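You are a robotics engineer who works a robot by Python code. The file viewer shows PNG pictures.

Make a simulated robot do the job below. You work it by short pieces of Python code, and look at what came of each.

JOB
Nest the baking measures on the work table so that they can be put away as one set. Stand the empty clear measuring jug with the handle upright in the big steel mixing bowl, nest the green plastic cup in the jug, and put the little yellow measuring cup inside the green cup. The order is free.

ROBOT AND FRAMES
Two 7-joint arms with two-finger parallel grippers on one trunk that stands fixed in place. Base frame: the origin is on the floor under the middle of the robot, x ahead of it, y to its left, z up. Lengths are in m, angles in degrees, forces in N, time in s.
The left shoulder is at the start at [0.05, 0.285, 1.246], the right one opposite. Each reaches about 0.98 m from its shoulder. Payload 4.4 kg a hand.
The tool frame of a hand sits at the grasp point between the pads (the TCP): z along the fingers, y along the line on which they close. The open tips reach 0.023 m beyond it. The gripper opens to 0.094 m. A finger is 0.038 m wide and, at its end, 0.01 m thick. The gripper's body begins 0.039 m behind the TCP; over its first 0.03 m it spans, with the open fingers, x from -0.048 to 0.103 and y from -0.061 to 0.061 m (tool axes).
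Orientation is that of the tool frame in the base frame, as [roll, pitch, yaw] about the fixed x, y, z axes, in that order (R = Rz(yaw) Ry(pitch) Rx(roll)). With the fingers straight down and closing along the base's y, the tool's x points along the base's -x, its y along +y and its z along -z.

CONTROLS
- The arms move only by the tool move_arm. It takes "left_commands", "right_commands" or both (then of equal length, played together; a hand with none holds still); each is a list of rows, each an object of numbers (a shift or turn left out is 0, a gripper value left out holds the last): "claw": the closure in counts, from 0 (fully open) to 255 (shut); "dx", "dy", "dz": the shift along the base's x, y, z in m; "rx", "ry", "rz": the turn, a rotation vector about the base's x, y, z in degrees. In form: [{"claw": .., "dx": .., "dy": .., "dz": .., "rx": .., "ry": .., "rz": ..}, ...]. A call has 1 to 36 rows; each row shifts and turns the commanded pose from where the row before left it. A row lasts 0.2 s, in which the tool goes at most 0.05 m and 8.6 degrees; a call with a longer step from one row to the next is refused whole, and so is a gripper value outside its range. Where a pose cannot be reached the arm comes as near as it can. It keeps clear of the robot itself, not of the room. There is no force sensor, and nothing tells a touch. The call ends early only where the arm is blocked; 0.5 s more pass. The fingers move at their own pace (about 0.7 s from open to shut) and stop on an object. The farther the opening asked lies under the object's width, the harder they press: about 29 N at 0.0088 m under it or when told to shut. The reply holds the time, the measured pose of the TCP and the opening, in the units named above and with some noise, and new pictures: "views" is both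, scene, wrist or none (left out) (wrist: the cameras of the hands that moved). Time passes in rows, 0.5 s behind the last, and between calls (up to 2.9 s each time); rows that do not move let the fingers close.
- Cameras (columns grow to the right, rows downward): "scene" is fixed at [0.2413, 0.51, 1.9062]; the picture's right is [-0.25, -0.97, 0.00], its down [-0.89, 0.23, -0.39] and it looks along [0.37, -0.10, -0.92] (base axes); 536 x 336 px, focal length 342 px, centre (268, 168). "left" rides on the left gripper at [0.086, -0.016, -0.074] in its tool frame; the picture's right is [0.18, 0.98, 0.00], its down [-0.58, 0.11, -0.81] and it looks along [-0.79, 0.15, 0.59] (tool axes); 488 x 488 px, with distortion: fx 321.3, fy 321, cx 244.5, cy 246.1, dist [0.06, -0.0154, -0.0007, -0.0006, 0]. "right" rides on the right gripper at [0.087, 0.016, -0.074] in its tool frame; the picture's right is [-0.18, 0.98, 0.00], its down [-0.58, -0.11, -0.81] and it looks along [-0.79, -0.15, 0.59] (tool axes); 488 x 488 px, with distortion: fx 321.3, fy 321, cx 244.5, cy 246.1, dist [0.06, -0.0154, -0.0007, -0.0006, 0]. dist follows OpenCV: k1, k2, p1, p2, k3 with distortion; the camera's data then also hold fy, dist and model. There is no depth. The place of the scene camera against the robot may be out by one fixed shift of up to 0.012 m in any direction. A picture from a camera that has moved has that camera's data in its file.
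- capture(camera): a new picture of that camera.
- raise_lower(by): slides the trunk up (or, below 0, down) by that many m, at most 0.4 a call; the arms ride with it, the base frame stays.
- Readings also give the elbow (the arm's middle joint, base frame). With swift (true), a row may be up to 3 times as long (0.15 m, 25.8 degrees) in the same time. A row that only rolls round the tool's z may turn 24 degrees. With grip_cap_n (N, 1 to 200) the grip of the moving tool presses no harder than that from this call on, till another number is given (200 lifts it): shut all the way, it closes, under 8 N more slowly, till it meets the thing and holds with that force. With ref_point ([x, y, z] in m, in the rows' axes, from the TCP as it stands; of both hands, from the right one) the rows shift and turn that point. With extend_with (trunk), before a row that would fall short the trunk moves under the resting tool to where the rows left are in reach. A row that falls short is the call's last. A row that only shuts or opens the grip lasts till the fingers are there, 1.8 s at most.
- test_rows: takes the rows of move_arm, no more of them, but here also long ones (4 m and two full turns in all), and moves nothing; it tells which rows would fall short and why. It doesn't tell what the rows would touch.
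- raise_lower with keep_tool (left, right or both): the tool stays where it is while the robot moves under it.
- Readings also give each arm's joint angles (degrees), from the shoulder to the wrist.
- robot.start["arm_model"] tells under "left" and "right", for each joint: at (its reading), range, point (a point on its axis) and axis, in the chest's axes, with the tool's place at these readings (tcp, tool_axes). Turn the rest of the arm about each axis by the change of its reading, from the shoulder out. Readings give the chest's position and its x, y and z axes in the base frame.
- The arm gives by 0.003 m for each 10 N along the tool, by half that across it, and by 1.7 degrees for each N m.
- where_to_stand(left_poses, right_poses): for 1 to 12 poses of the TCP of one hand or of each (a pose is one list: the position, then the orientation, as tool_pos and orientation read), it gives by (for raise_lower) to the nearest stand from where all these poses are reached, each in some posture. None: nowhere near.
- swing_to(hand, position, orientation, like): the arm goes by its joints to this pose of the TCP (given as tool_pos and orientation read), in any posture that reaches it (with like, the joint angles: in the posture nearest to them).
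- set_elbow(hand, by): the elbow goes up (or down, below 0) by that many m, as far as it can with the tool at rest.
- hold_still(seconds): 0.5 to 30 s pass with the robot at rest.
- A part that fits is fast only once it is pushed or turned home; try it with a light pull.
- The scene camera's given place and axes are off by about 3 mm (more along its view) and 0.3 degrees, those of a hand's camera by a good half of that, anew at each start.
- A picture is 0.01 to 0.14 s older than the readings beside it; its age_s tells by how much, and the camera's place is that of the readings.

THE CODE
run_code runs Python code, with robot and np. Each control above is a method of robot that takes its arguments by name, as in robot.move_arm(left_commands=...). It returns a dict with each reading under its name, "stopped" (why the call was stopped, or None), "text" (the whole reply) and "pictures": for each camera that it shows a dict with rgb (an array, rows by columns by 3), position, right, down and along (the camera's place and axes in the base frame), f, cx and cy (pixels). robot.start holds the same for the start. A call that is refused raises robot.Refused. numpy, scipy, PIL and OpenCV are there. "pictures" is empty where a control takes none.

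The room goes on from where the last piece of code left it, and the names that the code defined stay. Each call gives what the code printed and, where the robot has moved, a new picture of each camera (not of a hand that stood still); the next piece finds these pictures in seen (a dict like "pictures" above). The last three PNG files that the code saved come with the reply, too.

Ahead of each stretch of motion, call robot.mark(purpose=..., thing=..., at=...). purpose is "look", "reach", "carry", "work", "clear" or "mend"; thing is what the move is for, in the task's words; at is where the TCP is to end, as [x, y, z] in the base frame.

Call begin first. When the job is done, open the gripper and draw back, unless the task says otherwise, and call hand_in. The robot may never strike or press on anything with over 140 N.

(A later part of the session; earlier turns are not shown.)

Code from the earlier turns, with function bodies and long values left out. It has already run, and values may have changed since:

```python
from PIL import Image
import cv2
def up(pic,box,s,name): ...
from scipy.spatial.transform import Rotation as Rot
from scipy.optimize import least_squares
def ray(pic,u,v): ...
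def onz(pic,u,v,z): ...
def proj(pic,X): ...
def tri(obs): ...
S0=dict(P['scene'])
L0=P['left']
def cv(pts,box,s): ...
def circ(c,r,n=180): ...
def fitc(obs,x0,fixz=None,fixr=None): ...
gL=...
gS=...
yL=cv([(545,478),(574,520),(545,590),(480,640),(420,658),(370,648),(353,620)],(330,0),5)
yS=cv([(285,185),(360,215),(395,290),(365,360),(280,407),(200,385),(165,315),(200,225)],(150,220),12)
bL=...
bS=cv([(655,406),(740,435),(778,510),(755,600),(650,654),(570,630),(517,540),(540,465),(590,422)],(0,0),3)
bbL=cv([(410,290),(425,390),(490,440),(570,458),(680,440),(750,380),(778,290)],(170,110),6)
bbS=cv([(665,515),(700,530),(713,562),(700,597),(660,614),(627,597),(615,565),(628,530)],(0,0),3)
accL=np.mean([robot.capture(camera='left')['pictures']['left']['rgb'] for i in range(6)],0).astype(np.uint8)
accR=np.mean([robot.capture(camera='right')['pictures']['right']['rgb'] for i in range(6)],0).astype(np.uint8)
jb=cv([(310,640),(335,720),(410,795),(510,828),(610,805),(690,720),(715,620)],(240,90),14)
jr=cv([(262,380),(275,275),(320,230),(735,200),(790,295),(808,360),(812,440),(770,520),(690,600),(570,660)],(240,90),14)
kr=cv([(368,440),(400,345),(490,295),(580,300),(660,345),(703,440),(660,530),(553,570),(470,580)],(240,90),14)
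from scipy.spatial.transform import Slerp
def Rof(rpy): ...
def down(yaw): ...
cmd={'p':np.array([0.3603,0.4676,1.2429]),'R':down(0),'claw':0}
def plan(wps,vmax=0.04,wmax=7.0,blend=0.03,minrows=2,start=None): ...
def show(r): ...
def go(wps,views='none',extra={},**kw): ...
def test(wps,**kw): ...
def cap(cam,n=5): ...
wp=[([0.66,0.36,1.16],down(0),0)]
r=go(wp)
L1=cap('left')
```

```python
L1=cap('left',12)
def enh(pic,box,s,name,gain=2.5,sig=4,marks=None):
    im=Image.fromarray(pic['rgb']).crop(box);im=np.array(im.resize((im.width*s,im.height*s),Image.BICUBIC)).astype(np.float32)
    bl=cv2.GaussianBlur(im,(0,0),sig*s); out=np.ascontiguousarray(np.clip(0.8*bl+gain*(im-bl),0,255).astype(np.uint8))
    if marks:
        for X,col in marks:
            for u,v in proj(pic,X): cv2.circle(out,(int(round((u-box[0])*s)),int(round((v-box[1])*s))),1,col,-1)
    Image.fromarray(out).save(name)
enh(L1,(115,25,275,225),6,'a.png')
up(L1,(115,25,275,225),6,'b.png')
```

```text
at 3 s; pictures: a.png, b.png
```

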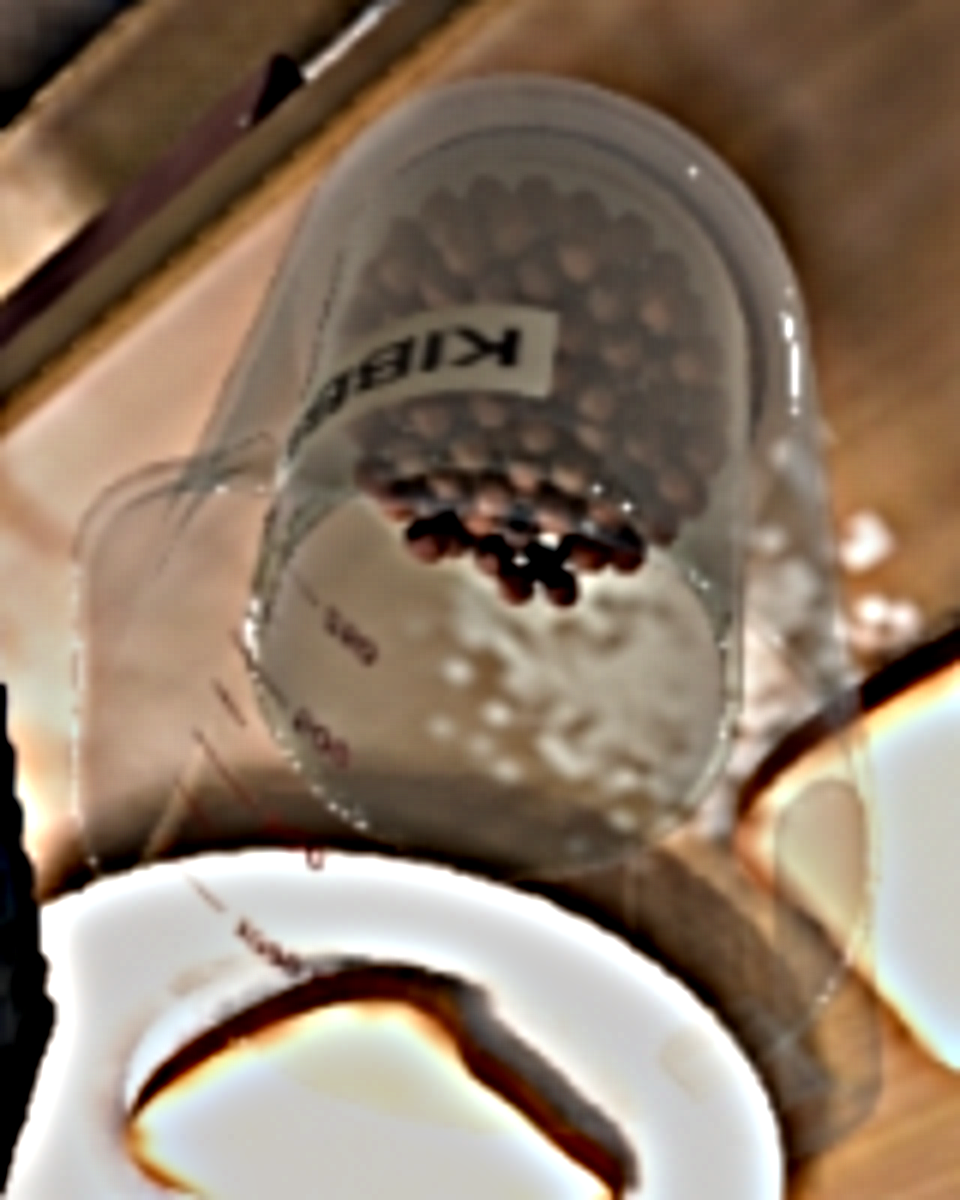

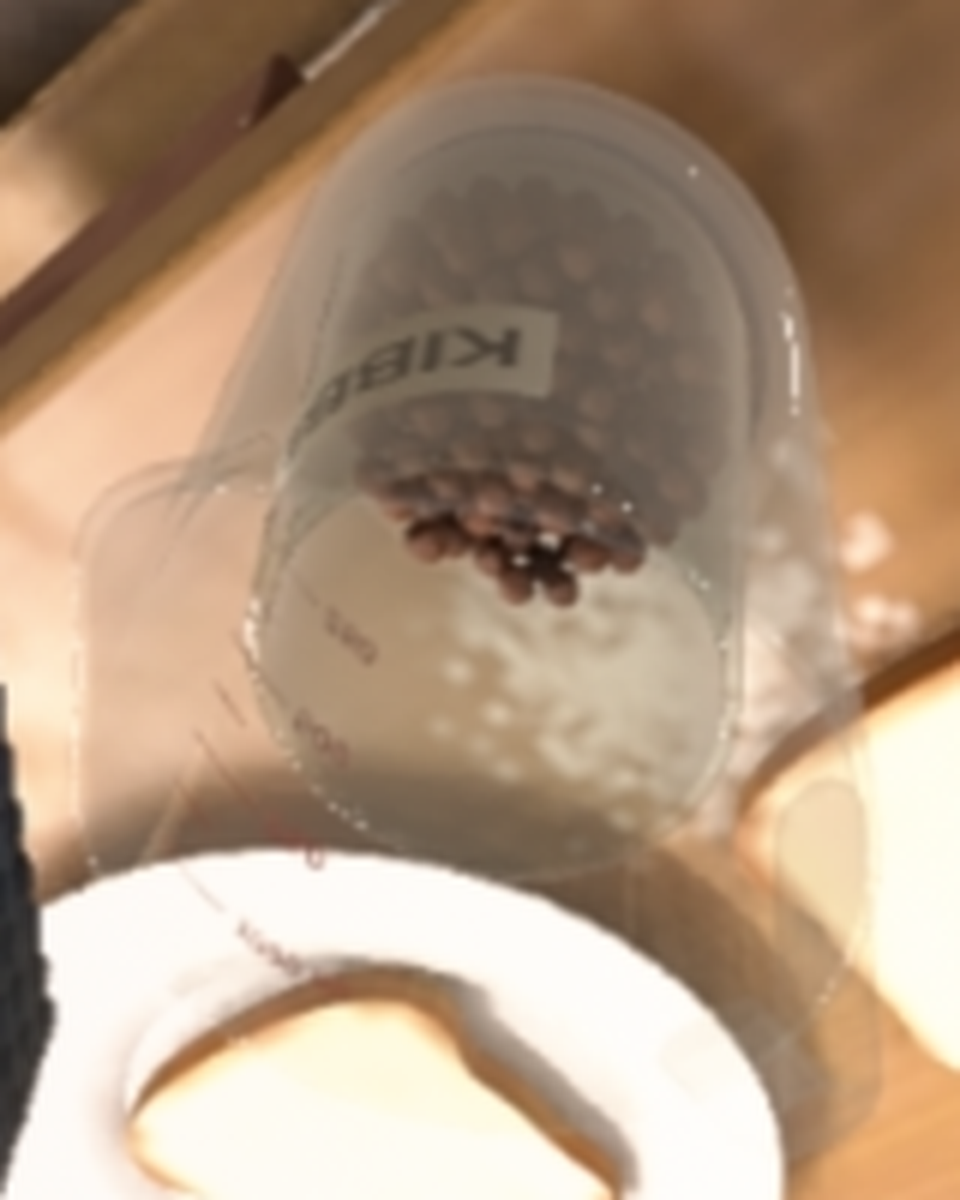

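```python
B=(115,25)
krL=cv([(252,640),(275,740),(330,803),(365,828),(540,880),(640,855),(700,810),(730,750),(738,680),(705,587),(625,505),(595,488),(500,460),(400,462),(330,490),(272,560)],B,6)
print('jar rim',fitc([(S0,kr),(L1,krL)],[.77,.34,.96,.04]))
jrL=cv([(75,680),(77,780),(92,862),(775,1045),(822,1000),(868,920),(876,850),(860,740),(805,660),(760,610)],B,6)
print('jug rim',fitc([(S0,jr[:7]),(L1,jrL)],[.77,.34,.98,.06]))
jbL=cv([(330,175),(420,98),(520,72),(620,92),(720,160),(785,255),(805,320)],B,6)
print('jug base',fitc([(S0,jb),(L1,jbL)],[.77,.34,.857,.05]))
kbL=cv([(400,172),(460,140),(530,128),(610,148),(690,210),(740,290),(758,370)],B,6)
print('jar base',fitc([(L1,kbL)],[.77,.34,.857,.04],fixz=0.858))
jugrim,_=fitc([(S0,jr[:7]),(L1,jrL)],[.77,.34,.98,.06])
jarrim,_=fitc([(S0,kr),(L1,krL)],[.77,.34,.96,.04])
for n,(x,y) in dict(spout=(100,500),h_top_in=(720,1055),h_top_out=(850,1130),h_low=(820,800)).items():
    u,v=cv([(x,y)],B,6)[0]
    for z in (.98,.96,.9):
        X=onz(L1,u,v,z);d=X[:2]-jugrim[:2];print(n,z,X.round(3),np.linalg.norm(d).round(3),np.degrees(np.arctan2(d[1],d[0])).round())
enh(L1,(115,25,275,225),6,'a.png',marks=[(circ(jugrim[:3],jugrim[3],90),(255,0,0)),(circ(jarrim[:3],jarrim[3],60),(0,255,0))])
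enh(S0,(240,90,320,160),14,'b.png',marks=[(circ(jugrim[:3],jugrim[3],90),(255,0,0)),(circ(jarrim[:3],jarrim[3],60),(0,255,0))])
```

```text
jar rim (array([0.7712, 0.3353, 0.9647, 0.0391]), 0.65)
jug rim (array([0.7716, 0.3363, 1.0045, 0.0593]), 0.9)
jug base (array([0.7807, 0.337 , 0.845 , 0.0511]), 0.26)
jar base (array([0.7745, 0.3358, 0.858 , 0.0411]), 0.29)
spout 0.98 [0.74  0.279 0.98 ] 0.065 -119.0
spout 0.96 [0.753 0.274 0.96 ] 0.065 -107.0
spout 0.9 [0.792 0.259 0.9  ] 0.08 -75.0
h_top_in 0.98 [0.832 0.381 0.98 ] 0.075 37.0
h_top_in 0.96 [0.852 0.384 0.96 ] 0.094 31.0
h_top_in 0.9 [0.913 0.393 0.9  ] 0.152 22.0
h_top_out 0.98 [0.848 0.41  0.98 ] 0.106 44.0
h_top_out 0.96 [0.869 0.415 0.96 ] 0.125 39.0
h_top_out 0.9 [0.934 0.43  0.9  ] 0.188 30.0
h_low 0.98 [0.771 0.388 0.98 ] 0.052 91.0
h_low 0.96 [0.787 0.392 0.96 ] 0.057 75.0
h_low 0.9 [0.833 0.402 0.9  ] 0.09 47.0
at 3 s; pictures: a.png, b.png
```

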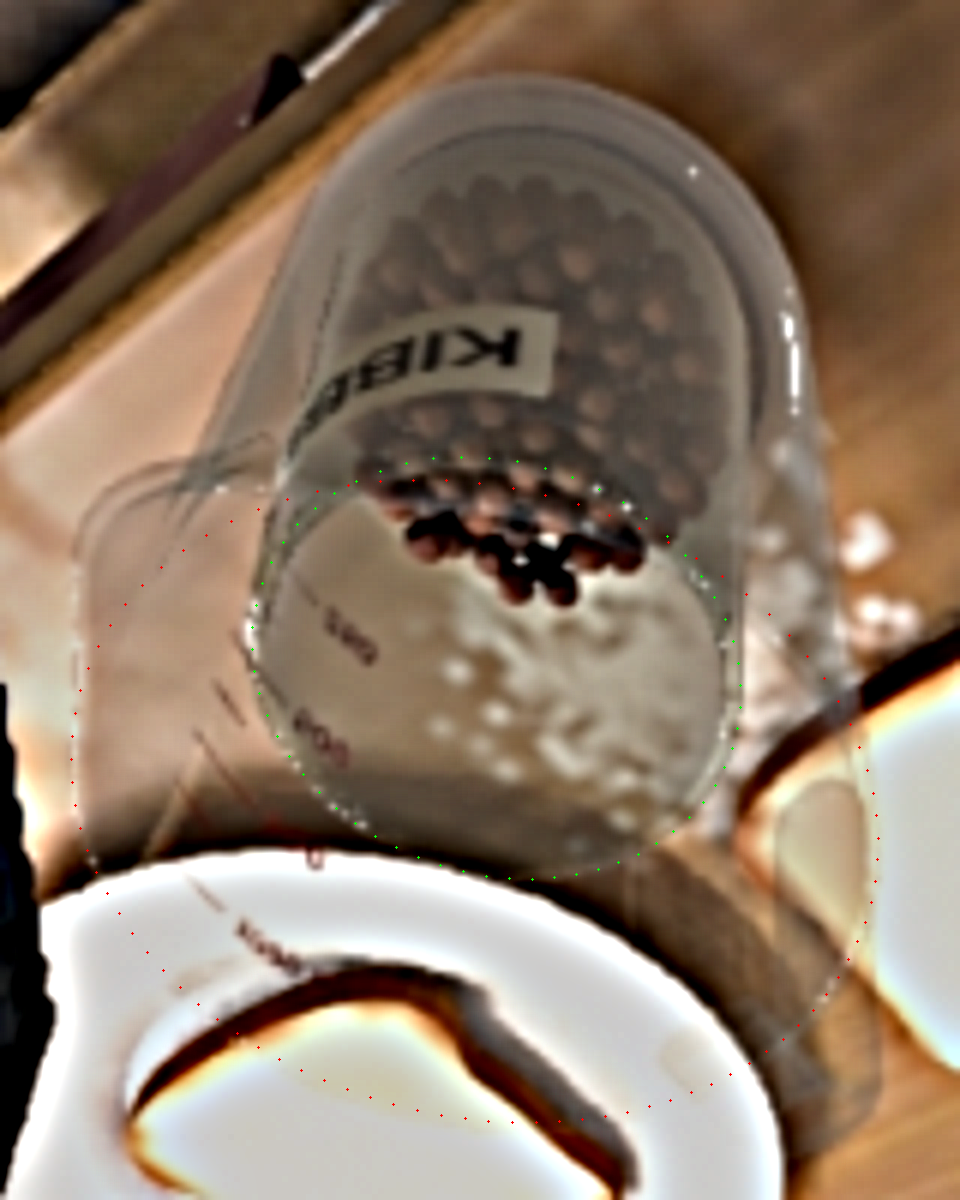

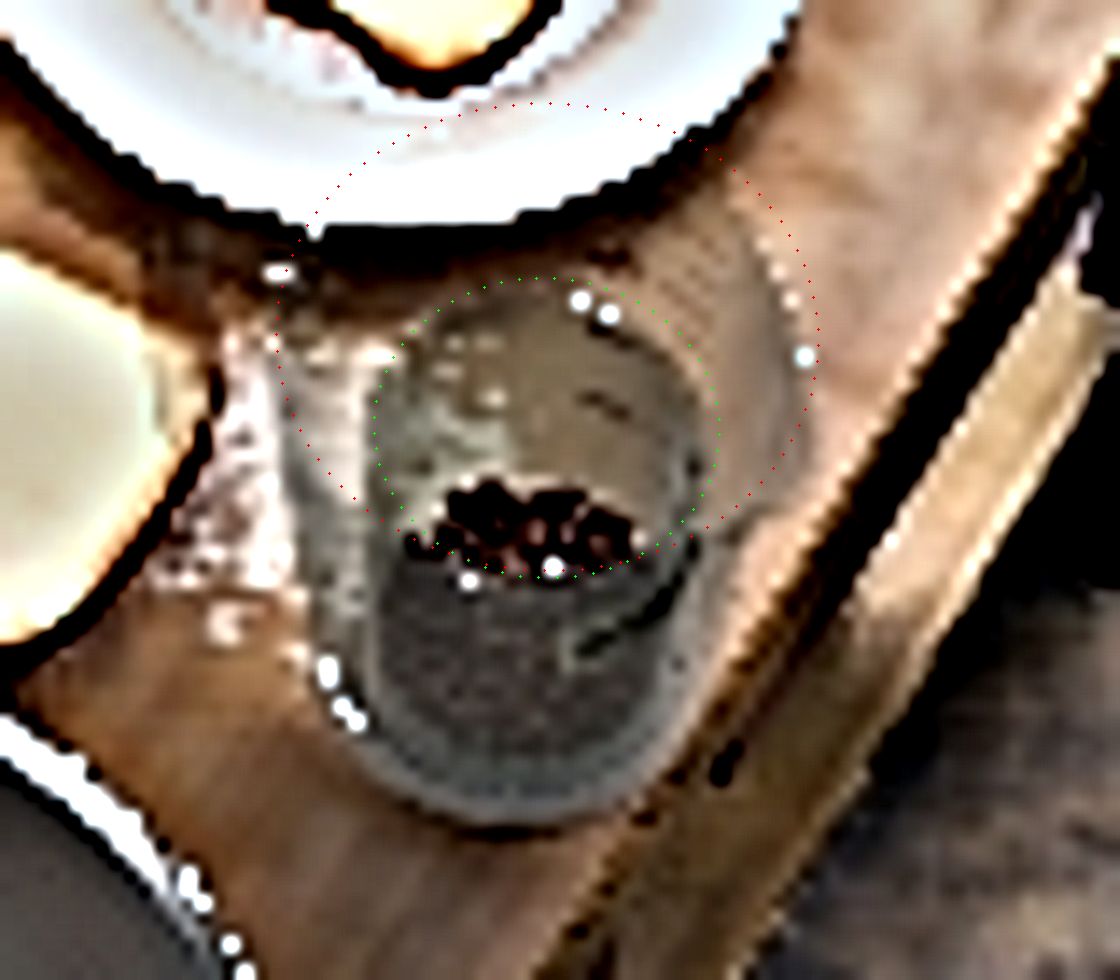

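```python
def toolcam(pic,pos,R):
    q=dict(pic);Ri=R.inv()
    q['position']=Ri.apply(np.array(pic['position'])-pos)
    for k in('right','down','along'): q[k]=Ri.apply(np.array(pic[k]))
    return q
TC=toolcam(L1,np.array(r['left_tool_pos']),Rof(r['left_orientation']))
print(TC['position'],TC['along'])
im=L1['rgb'].astype(float);g=dict(L1);g['rgb']=(255*(im/255)**0.55).astype(np.uint8)
up(g,(0,100,140,300),6,'a.png');up(g,(330,150,488,350),6,'b.png')
im=accR.astype(float);up((255*(im/255)**0.6).astype(np.uint8),(0,90,488,400),3,'c.png')
```

```text
[ 0.08733216 -0.0146     -0.07564769] [-0.79333255  0.1468      0.59091627]
at 3 s; pictures: a.png, b.png, c.png
```

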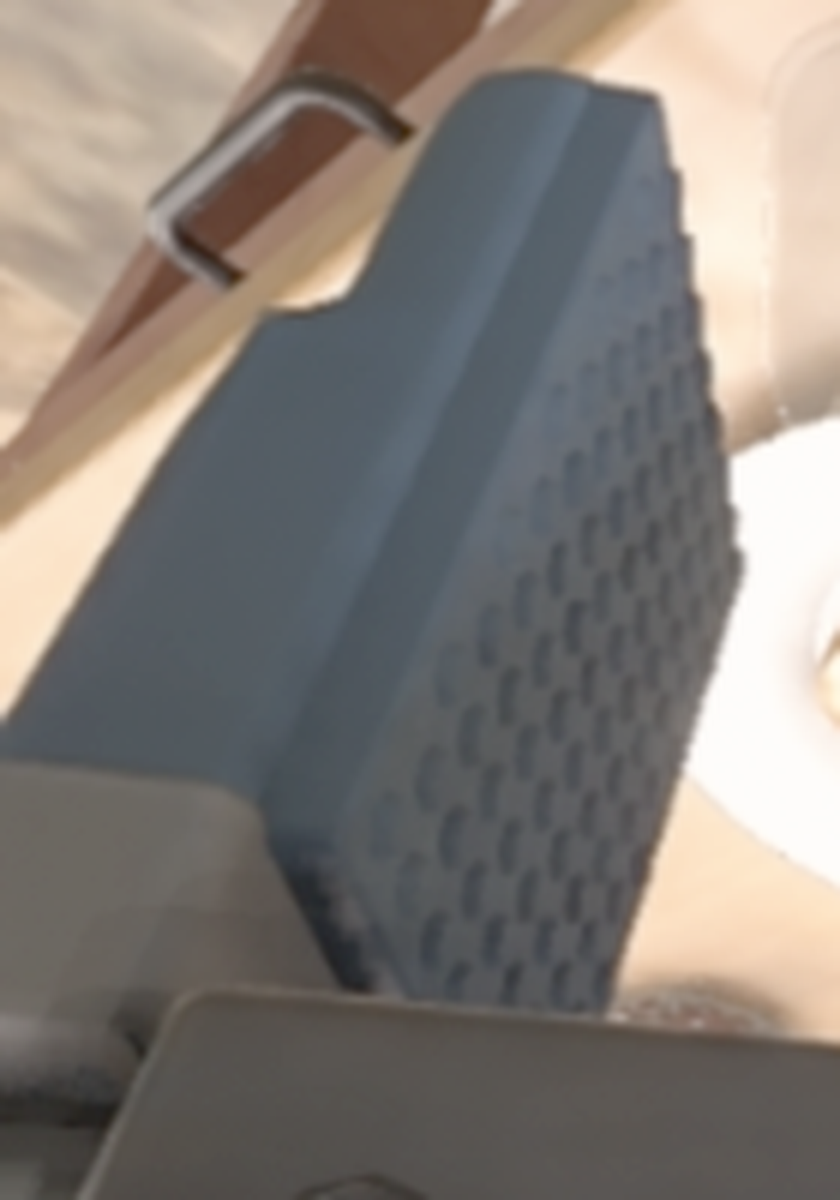

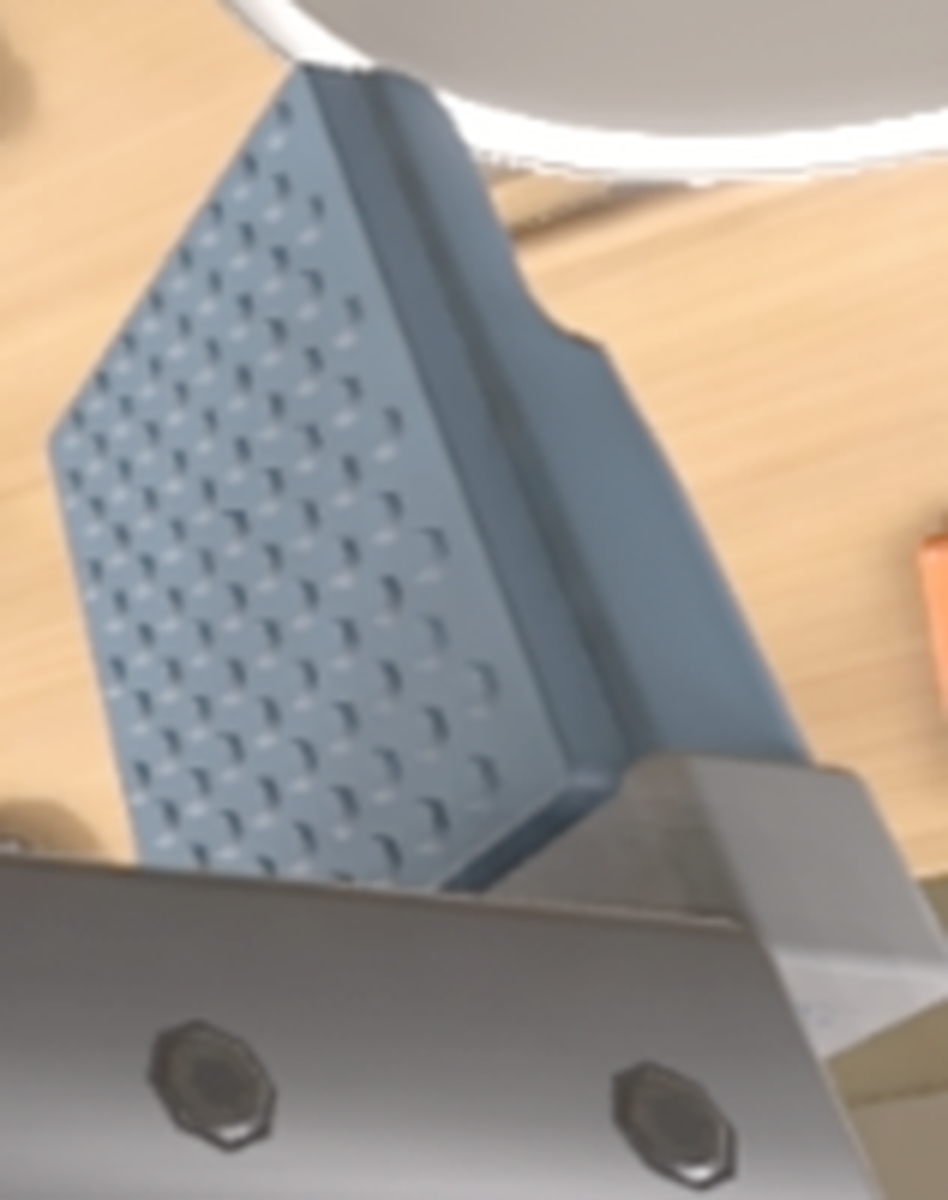

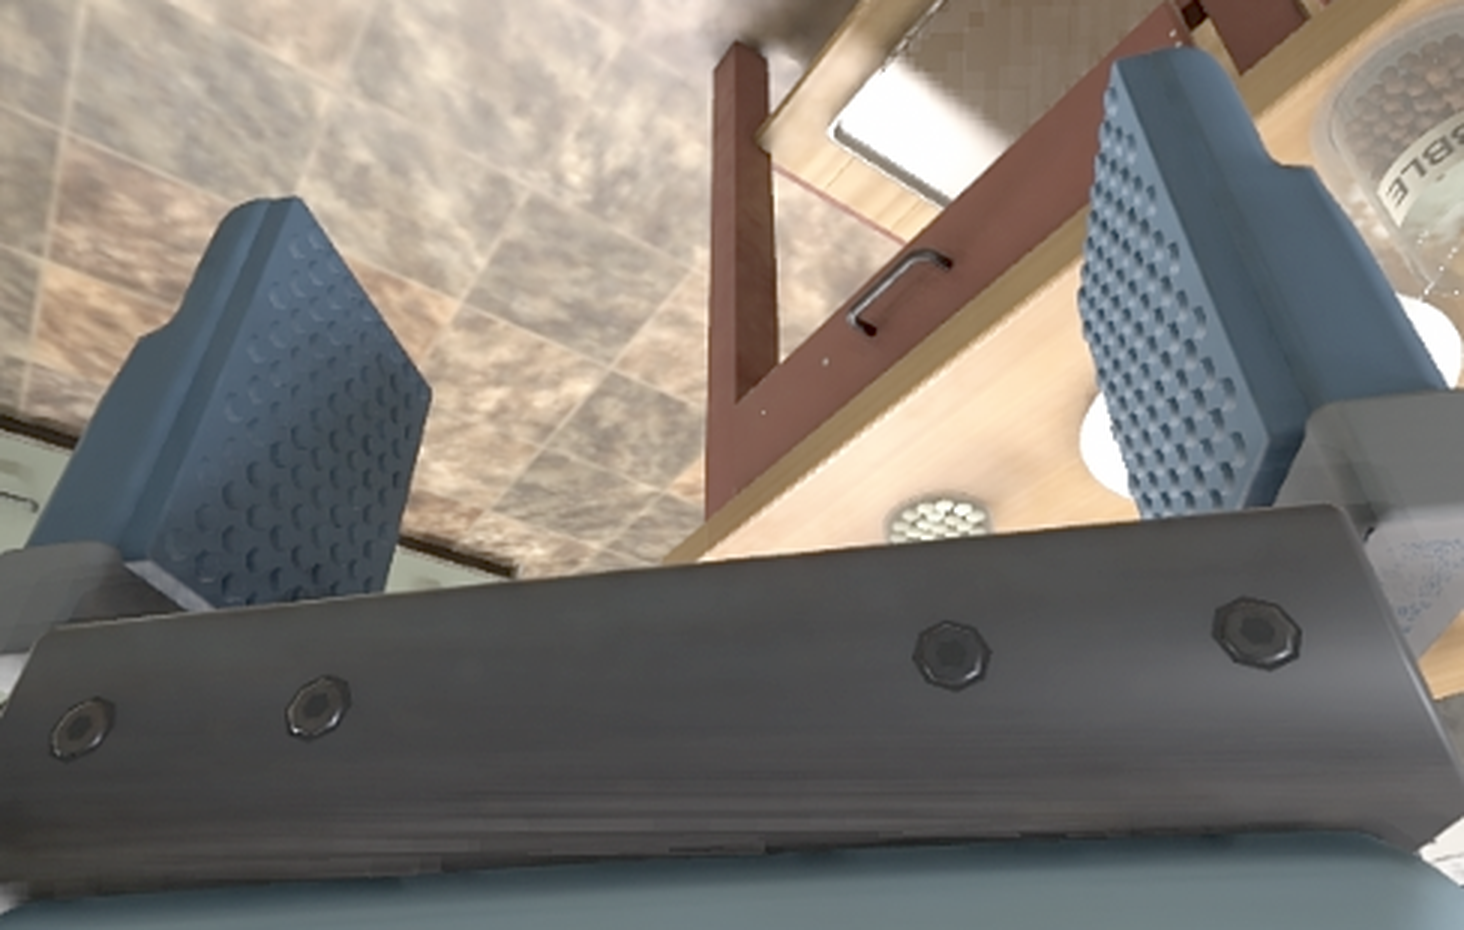

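```python
TM=dict(TC)
for k in('position','right','down','along'): TM[k]=np.array(TC[k])*[1,-1,1]
pairs={'tip near':((657,92),(300,64)),'tip far':((745,560),(48,442)),'pad base':((332,845),(568,778)),'tip outer':((465,92),(440,95)),
'step in':((350,295),(540,305)),'step out':((262,314),(603,346)),'base outer':((0,735),(808,762)),'carriage':((225,785),(650,756)),'rail corner':((185,992),(748,922))}
for n,(a,b) in pairs.items():
    a=cv([a],(0,100),6)[0];b=cv([b],(330,150),6)[0]
    X,e=tri([(TM,*a),(TC,*b)]);print(n,(X*1000).round(1),e)
```

```text
tip near [24.5 44.3 14.1] [array([-0. ,  0.9]), array([ 0.2, -0.7])]
tip far [-9.  44.  14.2] [array([-0.1,  1.6]), array([ 0.3, -1.4])]
pad base [ 23.4  45.  -32.4] [array([-0.1,  0.4]), array([ 0. , -0.3])]
tip outer [23.4 53.3 13.8] [array([-0. , -0.9]), array([-0.2,  0.8])]
step in [24.4 52.9 -3.8] [array([-0. , -0.1]), array([-0. ,  0.1])]
step out [24.5 55.6 -6.1] [array([-0. ,  0.5]), array([ 0.1, -0.3])]
base outer [ 25.3  55.4 -31. ] [array([-0.2,  2.5]), array([ 0.3, -1.9])]
carriage [ 24.3  48.6 -31.2] [array([-0.1,  1.4]), array([ 0.1, -1.1])]
rail corner [ 29.7  44.2 -42.5] [array([ 0.1, -0.5]), array([0. , 0.4])]
at 3 s; pictures: none, as the robot has not moved
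```

```python
print(L1['position'],L1['along'],L1['right'])
for i in range(3): 
    q=robot.capture(camera='left')['pictures']['left'];print(q['position'],q['along'])
up(L1,(340,0,488,190),6,'a.png')
up(L1,(100,115,345,290),5,'b.png')
up(S0,(185,35,305,145),9,'c.png')
```

```text
[0.573  0.3444 1.2353] [ 0.7923  0.1468 -0.5923] [-1.825e-01  9.833e-01 -4.000e-04]
[0.573  0.3444 1.2353] [ 0.7923  0.1468 -0.5923]
[0.573  0.3444 1.2353] [ 0.7923  0.1468 -0.5923]
[0.573  0.3444 1.2353] [ 0.7923  0.1468 -0.5923]
at 3 s; pictures: a.png, b.png, c.png
```

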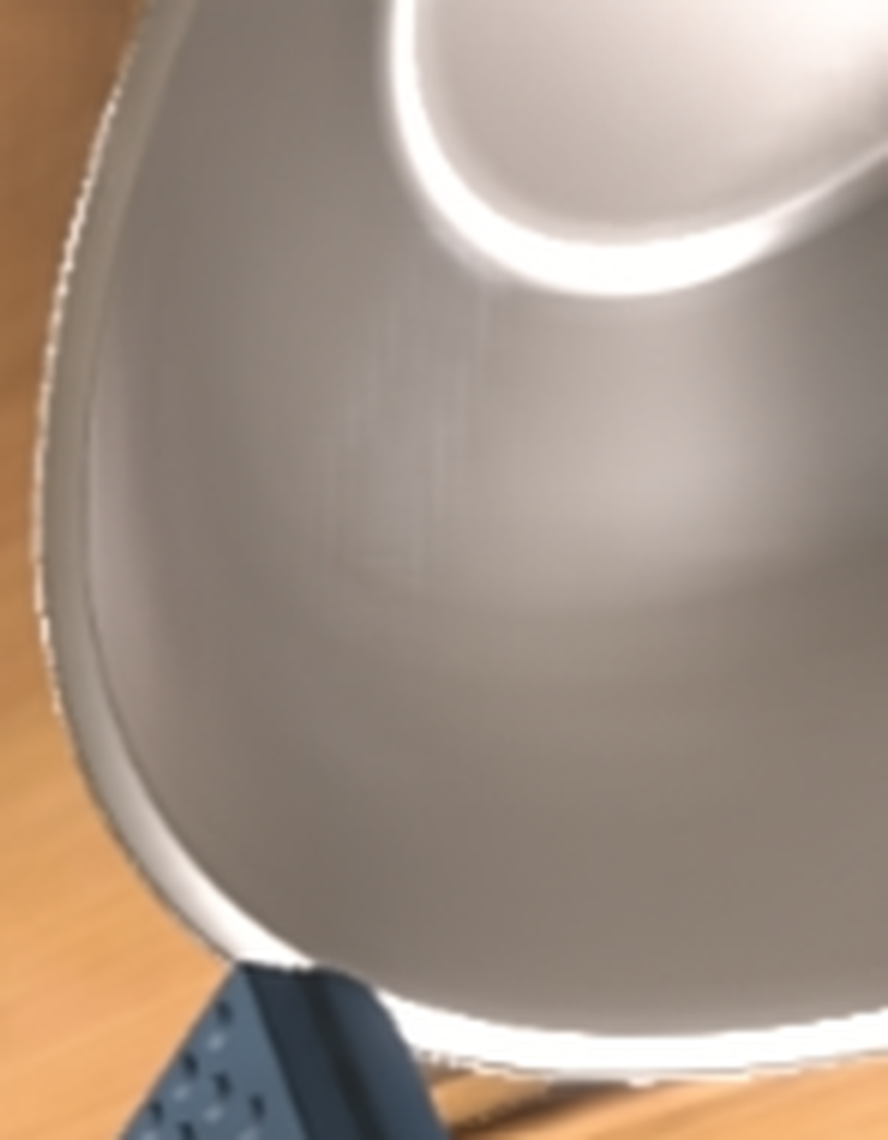

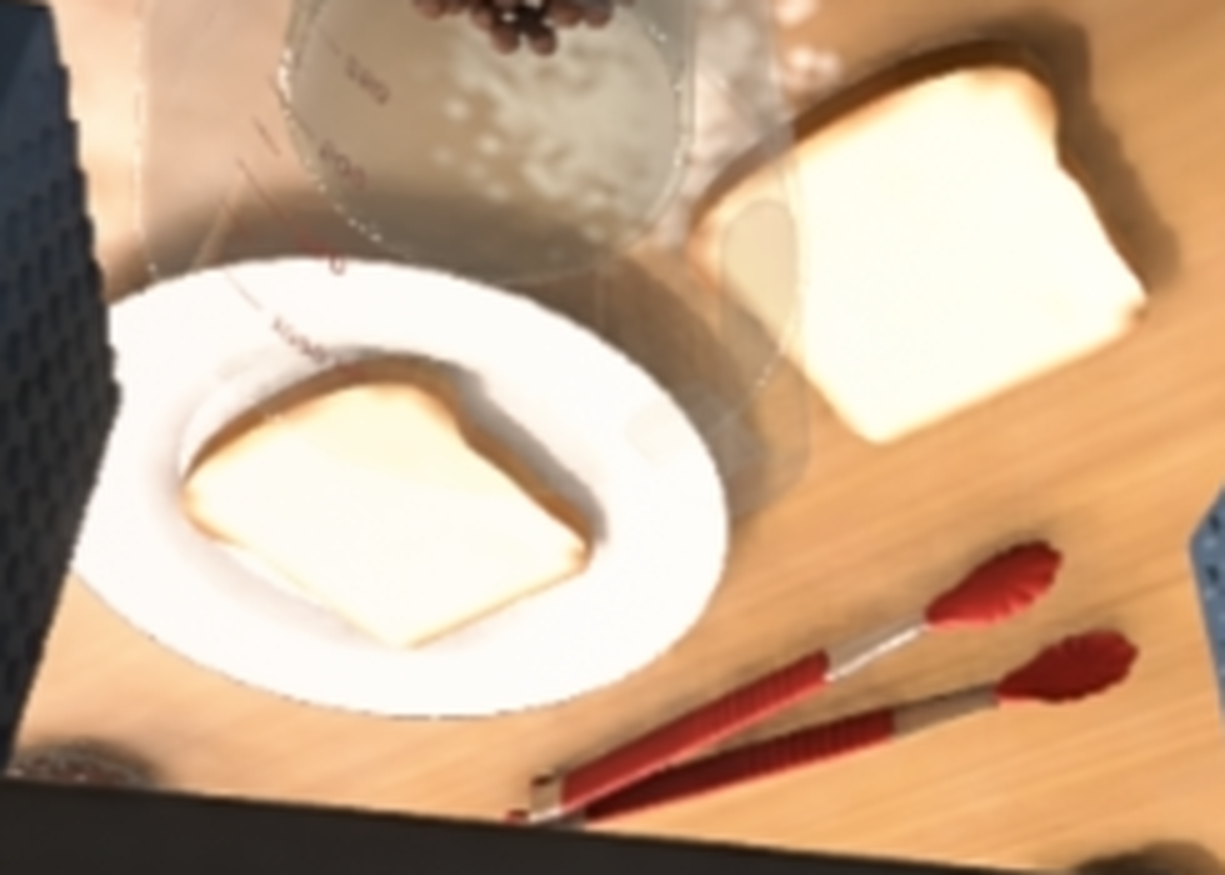

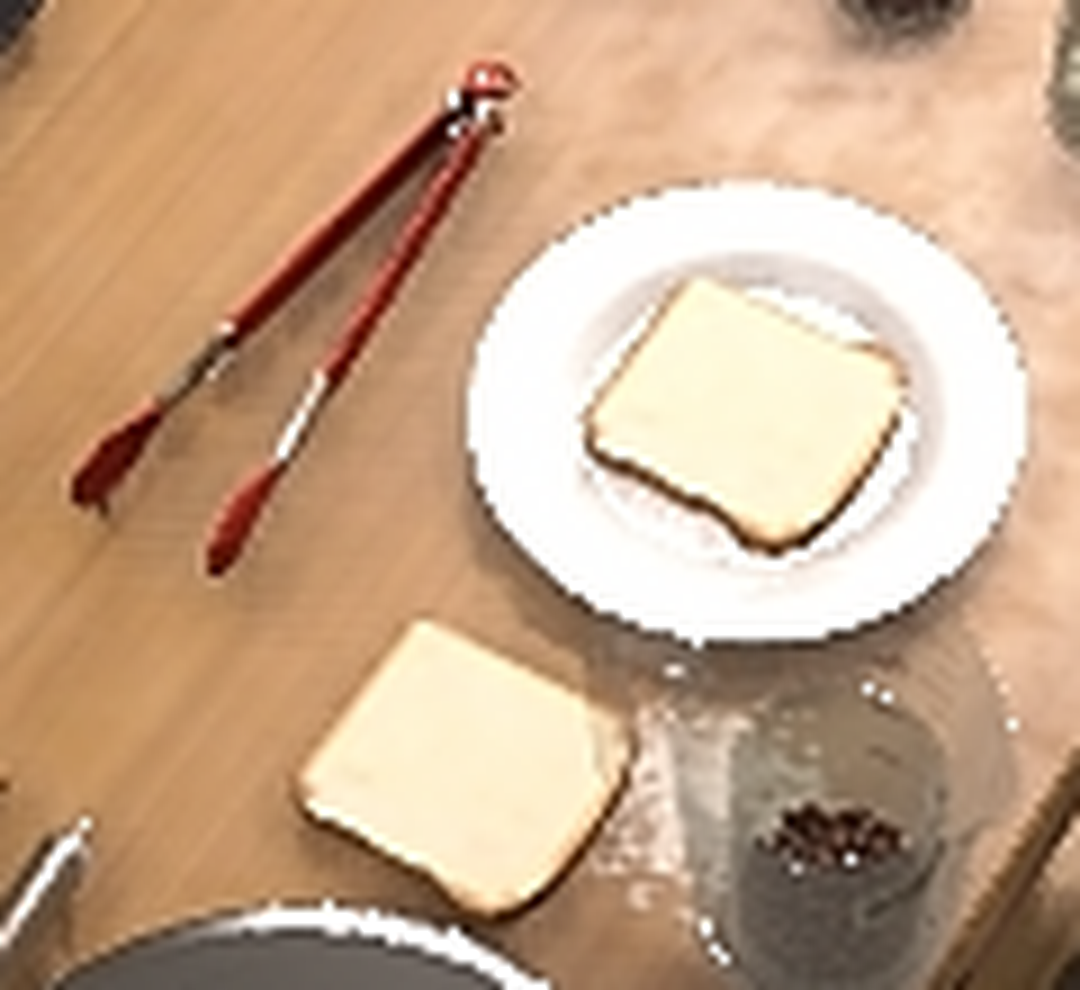

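```python
MP=np.array([0.086,-0.016,-0.074])
def mountR(pic,Rt): return Rt.inv()*Rot.from_matrix(np.stack([pic['right'],pic['down'],pic['along']],1))
MR=Rot.concatenate([mountR(L0,down(0)),mountR(L1,down(0))]).mean()
print(MR.as_matrix().T.round(3))
def mk(base,p,R):
    q={k:base[k] for k in base};M=R.as_matrix();q['position']=np.array(p);q['right'],q['down'],q['along']=M[:,0],M[:,1],M[:,2];return q
def Rpic(pic): return Rot.from_matrix(np.stack([pic['right'],pic['down'],pic['along']],1))
views={'L0':L0,'L1':L1}
def und(pic,pts):
    pts=np.array(pts,float).reshape(-1,1,2)
    if 'dist' in pic:
        K=np.array([[pic['f'],0,pic['cx']],[0,pic['fy'],pic['cy']],[0,0,1]]);return cv2.undistortPoints(pts,K,np.array(pic['dist']))[:,0]
    return (pts[:,0]-[pic['cx'],pic['cy']])/pic['f']
def circres(pic,n,c):
    x,y,z,r=c;o=pic['position'];M=np.stack([pic['right'],pic['down'],pic['along']],0)
    D=np.c_[n,np.ones(len(n))]@M;X=o+D*((z-o[2])/D[:,2])[:,None];d=X[:,:2]-[x,y];d/=np.linalg.norm(d,axis=1)[:,None]
    q=np.c_[np.array([x,y])+d*r,np.full(len(n),z)];t=np.c_[-d[:,1],d[:,0],np.zeros(len(n))]
    def pr(Q): Y=(Q-o)@M.T;return Y[:,:2]/Y[:,2:]
    a=pr(q);tt=pr(q+1e-4*t)-a;tt/=np.linalg.norm(tt,axis=1)[:,None];e=n-a
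    return (e[:,0]*tt[:,1]-e[:,1]*tt[:,0])*pic['f']
circles={
'green':([.428,.656,.972,.037],{'L0':gL,'S':gS}),
'yellow':([.476,.7315,.913,.027],{'L0':yL,'S':yS}),
'bowl':([.632,.563,.982,.129],{'L0':bL,'S':bS,'L1':cv([(142,0),(95,140),(55,300),(35,480),(42,630),(85,780),(150,880),(235,960),(430,1058),(620,1082),(880,1060)],(340,0),6)}),
'bowlbot':([.636,.564,.857,.055],{'L0':bbL,'S':bbS,'L1':cv([(415,40),(432,130),(480,205),(550,240),(630,244),(740,222),(830,180)],(340,0),6)}),
'jarrim':([.771,.335,.964,.039],{'S':kr,'L1':krL}),
'jugrim':([.771,.336,1.0,.059],{'S':jr[:7],'L1':jrL+cv([(265,490),(220,490)],B,6)[:1]}),
'jugbase':([.775,.337,.855,.05],{'S':jb,'L1':jbL}),
'plate':([1.0,.27,.875,.115],{'S':cv([(750,181),(900,218),(1000,310),(1028,410),(985,530),(880,615),(750,643),(600,612),(500,520),(467,410),(505,295),(610,212)],(185,35),9),
   'L1':cv([(115,302),(200,268),(310,257),(450,273),(580,322),(690,420),(728,520),(700,612),(600,688),(440,717),(300,702),(170,650),(80,572)],(100,115),5),
   'L0':cv([(170,688),(300,683),(450,702),(600,748),(740,818),(830,905),(863,1000)],(95,170),10)}),
}
points={'bread1':([.933,.46,.868],{'S':cv([(422,620)],(185,35),9)[0],'L1':cv([(875,443)],(100,115),5)[0],'L0':cv([(690,780)],(60,100),5)[0]}),
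'bread2':([.87,.53,.868],{'S':cv([(297,785)],(185,35),9)[0],'L1':cv([(1146,305)],(100,115),5)[0]}),
'tong1':([1.0,.5,.868],{'S':cv([(272,468)],(185,35),9)[0],'L1':cv([(927,618)],(100,115),5)[0],'L0':cv([(755,882)],(60,100),5)[0]}),
'tong2':([1.05,.53,.868],{'S':cv([(157,408)],(185,35),9)[0],'L1':cv([(997,692)],(100,115),5)[0]}),
'tong3':([1.05,.45,.868],{'S':cv([(328,378)],(185,35),9)[0],'L1':cv([(828,664)],(100,115),5)[0]}),
}
fing=[cv([(657,92)],(0,100),6)[0],cv([(745,560)],(0,100),6)[0],cv([(300,64)],(330,150),6)[0],cv([(48,442)],(330,150),6)[0]]
def bundle(verbose=True):
    vn=list(views);cn=list(circles);pn=list(points)
    x0=np.r_[np.zeros(12+6*len(vn)),0.018,0.023,0.047,np.concatenate([circles[k][0] for k in cn]),np.concatenate([points[k][0] for k in pn])]
    N={(k,v):und(S0 if v=='S' else views[v],p) for k in cn for v,p in circles[k][1].items()}
    def cams(x):
        C={'S':mk(S0,S0['position']+x[:3],Rpic(S0)*Rot.from_rotvec(x[3:6]))}
        for i,v in enumerate(vn):
            pic=views[v];Rc=Rpic(pic);Rt=Rc*MR.inv();e=x[12+6*i:18+6*i]
            C[v]=mk(pic,pic['position']+Rt.apply(x[6:9])+e[:3],Rc*Rot.from_rotvec(x[9:12]+e[3:]))
        C['T']=mk(L0,MP+x[6:9],MR*Rot.from_rotvec(x[9:12]))
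        return C
    o=12+6*len(vn)
    def res(x,det=False):
        C=cams(x);out={'prior':np.r_[x[:3]/.006,x[3:6]/.005,x[6:9]/.0017,x[9:12]/.003,(x[12:o].reshape(-1,6)/[.0007,.0007,.0007,.002,.002,.002]).ravel(),(x[o]-.018)/.001,(x[o+1]-.023)/.0005,(x[o+2]-.047)/.0005]}
        w,h,g=x[o:o+3]
        out['fing']=((proj(C['T'],np.array([[w,-g,h],[-w,-g,h],[w,g,h],[-w,g,h]]))-fing)/1.0).ravel()
        j=o+3
        for k in cn:
            for v in circles[k][1]: out[k+v]=circres(C[v],N[k,v],x[j:j+4])/0.7
            j+=4
        for k in pn:
            for v,p in points[k][1].items(): out[k+v]=(proj(C[v],x[j:j+3])[0]-p)/0.8
            j+=3
        return out if det else np.concatenate(list(out.values()))
    s=least_squares(res,x0,x_scale=0.01,loss='soft_l1');x=s.x;sd=np.sqrt(np.diag(np.linalg.inv(s.jac.T@s.jac)))
    F={};j=o+3
    for k in cn:
        F[k]=x[j:j+4]
        if verbose: print(k,x[j:j+4].round(4),'sd mm',(sd[j:j+4]*1000).round(1))
        j+=4
    for k in pn: F[k]=x[j:j+3];j+=3
    if verbose:
        print({k:F[k].round(3) for k in pn})
        print('scene',(x[:3]*1000).round(1),np.degrees(x[3:6]).round(2),'mount',(x[6:9]*1000).round(1),np.degrees(x[9:12]).round(2),'fing',x[o:o+3].round(4))
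        print({k:round(float(np.sqrt(np.mean(v**2))),2) for k,v in res(x,True).items()})
    return F,cams(x),x
F,C,X=bundle()
```

```text
[[ 0.184  0.983 -0.   ]
 [-0.583  0.109 -0.805]
 [-0.792  0.148  0.593]]
green [0.4285 0.6526 0.9738 0.0365] sd mm [2.  2.4 4.  0.4]
yellow [0.4778 0.7293 0.9125 0.0267] sd mm [2.3 3.1 4.7 0.5]
bowl [0.6318 0.5613 0.9845 0.1291] sd mm [1.7 1.5 2.5 0.7]
bowlbot [0.6303 0.5597 0.867  0.0536] sd mm [1.8 1.7 3.  0.6]
jarrim [0.7697 0.335  0.967  0.0387] sd mm [4.4 1.2 5.9 0.8]
jugrim [0.7702 0.336  1.0054 0.059 ] sd mm [4.4 1.2 5.  1.2]
jugbase [0.7733 0.3365 0.8604 0.0494] sd mm [4.7 1.5 8.8 1.2]
plate [0.9976 0.3083 0.879  0.1143] sd mm [4.8 1.9 4.3 1.1]
{'bread1': array([0.933, 0.46 , 0.873]), 'bread2': array([0.867, 0.524, 0.87 ]), 'tong1': array([1.017, 0.501, 0.876]), 'tong2': array([1.061, 0.543, 0.872]), 'tong3': array([1.056, 0.474, 0.872])}
scene [-2.9  1.3  9.6] [-0.    0.21 -0.13] mount [-1.   0.7  0.8] [-0.03 -0.15 -0.23] fing [0.0179 0.023  0.0472]
{'prior': 0.6, 'fing': 0.64, 'greenL0': 0.47, 'greenS': 0.4, 'yellowL0': 0.32, 'yellowS': 0.34, 'bowlL0': 0.78, 'bowlS': 0.7, 'bowlL1': 0.77, 'bowlbotL0': 0.53, 'bowlbotS': 1.02, 'bowlbotL1': 0.85, 'jarrimS': 0.6, 'jarrimL1': 0.44, 'jugrimS': 1.22, 'jugrimL1': 1.09, 'jugbaseS': 0.45, 'jugbaseL1': 0.26, 'plateS': 0.39, 'plateL1': 0.44, 'plateL0': 0.2, 'bread1S': 0.18, 'bread1L1': 0.35, 'bread1L0': 0.43, 'bread2S': 1.21, 'bread2L1': 0.25, 'tong1S': 0.5, 'tong1L1': 0.12, 'tong1L0': 0.48, 'tong2S': 0.08, 'tong2L1': 0.04, 'tong3S': 0.5, 'tong3L1': 0.23}
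at 3 s; pictures: none, as the robot has not moved
```

```python
def pinchR(yaw,tilt):
    # fingers down, closing line radial at yaw+90 deg; fingertips lean toward the vessel axis by tilt
    return down(yaw)*Rot.from_euler('x',tilt,degrees=True)
Rj=pinchR(40,3.8)
rad=np.array([np.cos(np.radians(130)),np.sin(np.radians(130)),0])
print('tool z',Rj.apply([0,0,1]),'radial comp',Rj.apply([0,0,1])@rad)
pj=np.array([0.7702,0.336,0.995])+rad*0.057
hov=pj-Rj.apply([0,0,1])*0.10
print(pj,hov)
test([(hov,Rj,0),(pj,Rj,150),(pj+[0,0,.16],None,None),(pj+[-.139,.225,.16],None,None),(pj+[-.139,.225,0.005],None,None)])
robot.mark(purpose='reach',thing='clear measuring jug',at=pj.round(3).tolist())
r=go([(hov,Rj,0)])
L2=cap('left',10)
up(L2,(0,0,488,300),3,'a.png')
```

```text
tool z [ 0.04260004 -0.05076875 -0.99780147] radial comp -0.06627390040000002
[0.73356111 0.37966453 0.995     ] [0.7293011  0.38474141 1.09478015]
25 left hand would fall short: row 9 (row 9: joint 1, 2 at its end (1 is at the shoulder); short by 0.021 m and 0.0 degrees; another posture of the arm reaches the last pose; with extend_with the robot looks for a place from which the rows are in reach)
t 4.7 stopped None pos [0.7301, 0.3849, 1.0946] ori [-176.1, 0.1, -139.9] gap 0.0941 
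 joints [-60.6, 146.5, 36.4, 73.7, 128.5, -62.8, 59.6] elbow [0.3687, 0.5073, 1.4075] chest [0.0005, 0.0006, 1.2479]
 err mm [ 0.8  0.2 -0.2] deg [-0.01 -0.14  0.1 ]
at 5 s; pictures: scene, left, a.png
```

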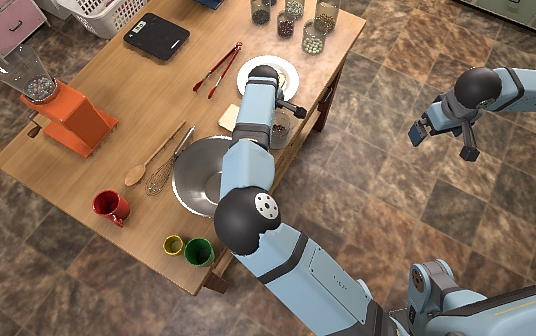

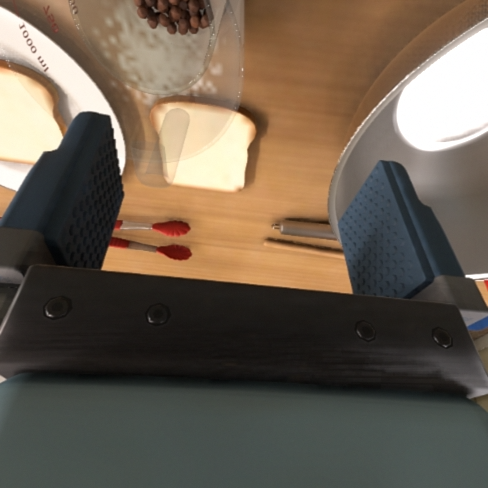

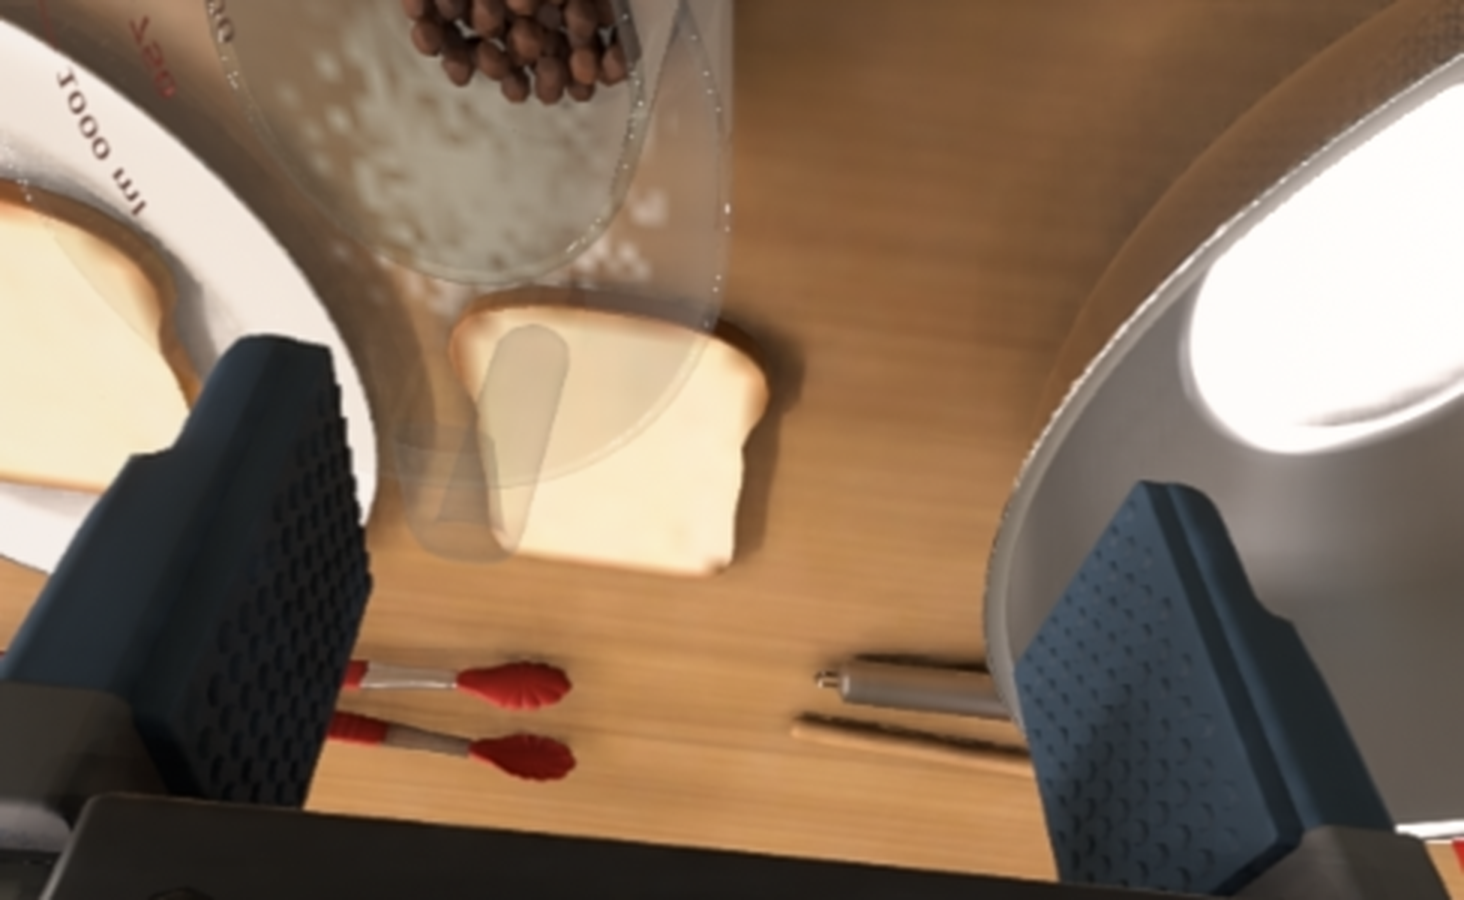

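```python
enh(L2,(0,0,260,200),5,'a.png',gain=2.2)
up(L2,(320,0,488,290),4,'b.png')
AM=robot.start['arm_model']['left']
def fk(q,chest=(0,0,1.2479)):
    Rm=Rot.identity();t=np.zeros(3);pts=[]
    for i in range(7):
        a=np.array(AM['axis'][i]);a/=np.linalg.norm(a);p=np.array(AM['point'][i]);Ri=Rot.from_rotvec(a*np.radians(q[i]-AM['at'][i]))
        pts.append(Rm.apply(p)+t)
        t=Rm.apply(p-Ri.apply(p))+t;Rm=Rm*Ri
    return Rm.apply(AM['tcp'])+t+chest,Rm*Rot.from_matrix(np.array(AM['tool_axes']).T),np.array(pts)+chest
p,R,pts=fk(r['left_joint angles']);print(p,R.as_euler('xyz',degrees=True),pts[3])
lo,hi=np.array(AM['range']).T
def ik(p,R,q0,elz=None,chest=(0,0,1.2479),fix=None):
    def f(q):
        a,b,pts=fk(q,chest);e=np.r_[(a-p)*100,(b*R.inv()).as_rotvec()*20,(q-q0)*1e-4]
        if elz is not None: e=np.r_[e,(pts[3][2]-elz)*10]
        return e
    s=least_squares(f,q0);return s.x,fk(s.x,chest)[2][3]
q=np.array(r['left_joint angles'])
for name,(pp,RR) in dict(hov=(hov,Rj),grasp=(pj,Rj)).items():
    q=np.array(r['left_joint angles'])
    for ez in np.arange(1.40,1.05,-0.03):
        q,e=ik(pp,RR,q,ez);print(name,q.round(0),e.round(3))
```

```text
[0.7289451  0.38421232 1.09679791] [-1.76180985e+02  1.59747261e-01 -1.40025602e+02] [0.3687307  0.50694269 1.40907067]
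hov [-62. 145.  39.  73. 126. -64.  61.] [0.368 0.514 1.4  ]
hov [-67. 141.  49.  73. 118. -69.  64.] [0.365 0.535 1.37 ]
hov [-72. 139.  60.  73. 110. -74.  66.] [0.363 0.55  1.34 ]
hov [-78. 137.  70.  73. 104. -78.  67.] [0.362 0.56  1.31 ]
hov [-84. 135.  80.  73.  97. -83.  68.] [0.362 0.565 1.28 ]
hov [-90. 135.  91.  73.  91. -87.  69.] [0.362 0.567 1.25 ]
hov [-96. 136. 101.  73.  85. -92.  68.] [0.363 0.565 1.22 ]
hov [-102.  137.  111.   73.   79.  -97.   68.] [0.364 0.559 1.19 ]
hov [-107.  139.  122.   73.   73. -101.   67.] [0.366 0.548 1.16 ]
hov [-113.  142.  132.   74.   66. -106.   65.] [0.369 0.532 1.13 ]
hov [-117.  146.  142.   74.   57. -111.   62.] [0.373 0.51  1.1  ]
hov [-121.  151.  153.   74.   47. -117.   57.] [0.378 0.478 1.07 ]
grasp [-64. 158.  17.  71. 150. -47.  48.] [0.412 0.435 1.4  ]
grasp [-68. 151.  31.  71. 133. -53.  57.] [0.401 0.482 1.37 ]
grasp [-73. 146.  42.  71. 121. -58.  62.] [0.392 0.511 1.34 ]
grasp [-77. 142.  53.  71. 112. -63.  65.] [0.385 0.531 1.31 ]
grasp [-83. 139.  64.  71. 104. -68.  67.] [0.379 0.545 1.28 ]
grasp [-89. 138.  74.  71.  97. -73.  68.] [0.374 0.553 1.25 ]
grasp [-95. 137.  85.  71.  91. -77.  68.] [0.369 0.557 1.22 ]
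grasp [-101.  137.   95.   71.   85.  -82.   68.] [0.365 0.557 1.19 ]
grasp [-107.  138.  106.   71.   78.  -87.   67.] [0.362 0.553 1.16 ]
grasp [-112.  139.  116.   71.   72.  -91.   66.] [0.359 0.545 1.13 ]
grasp [-118.  142.  127.   71.   65.  -96.   64.] [0.357 0.531 1.1  ]
grasp [-123.  145.  137.   71.   57. -101.   61.] [0.356 0.512 1.07 ]
at 5 s; pictures: a.png, b.png
```

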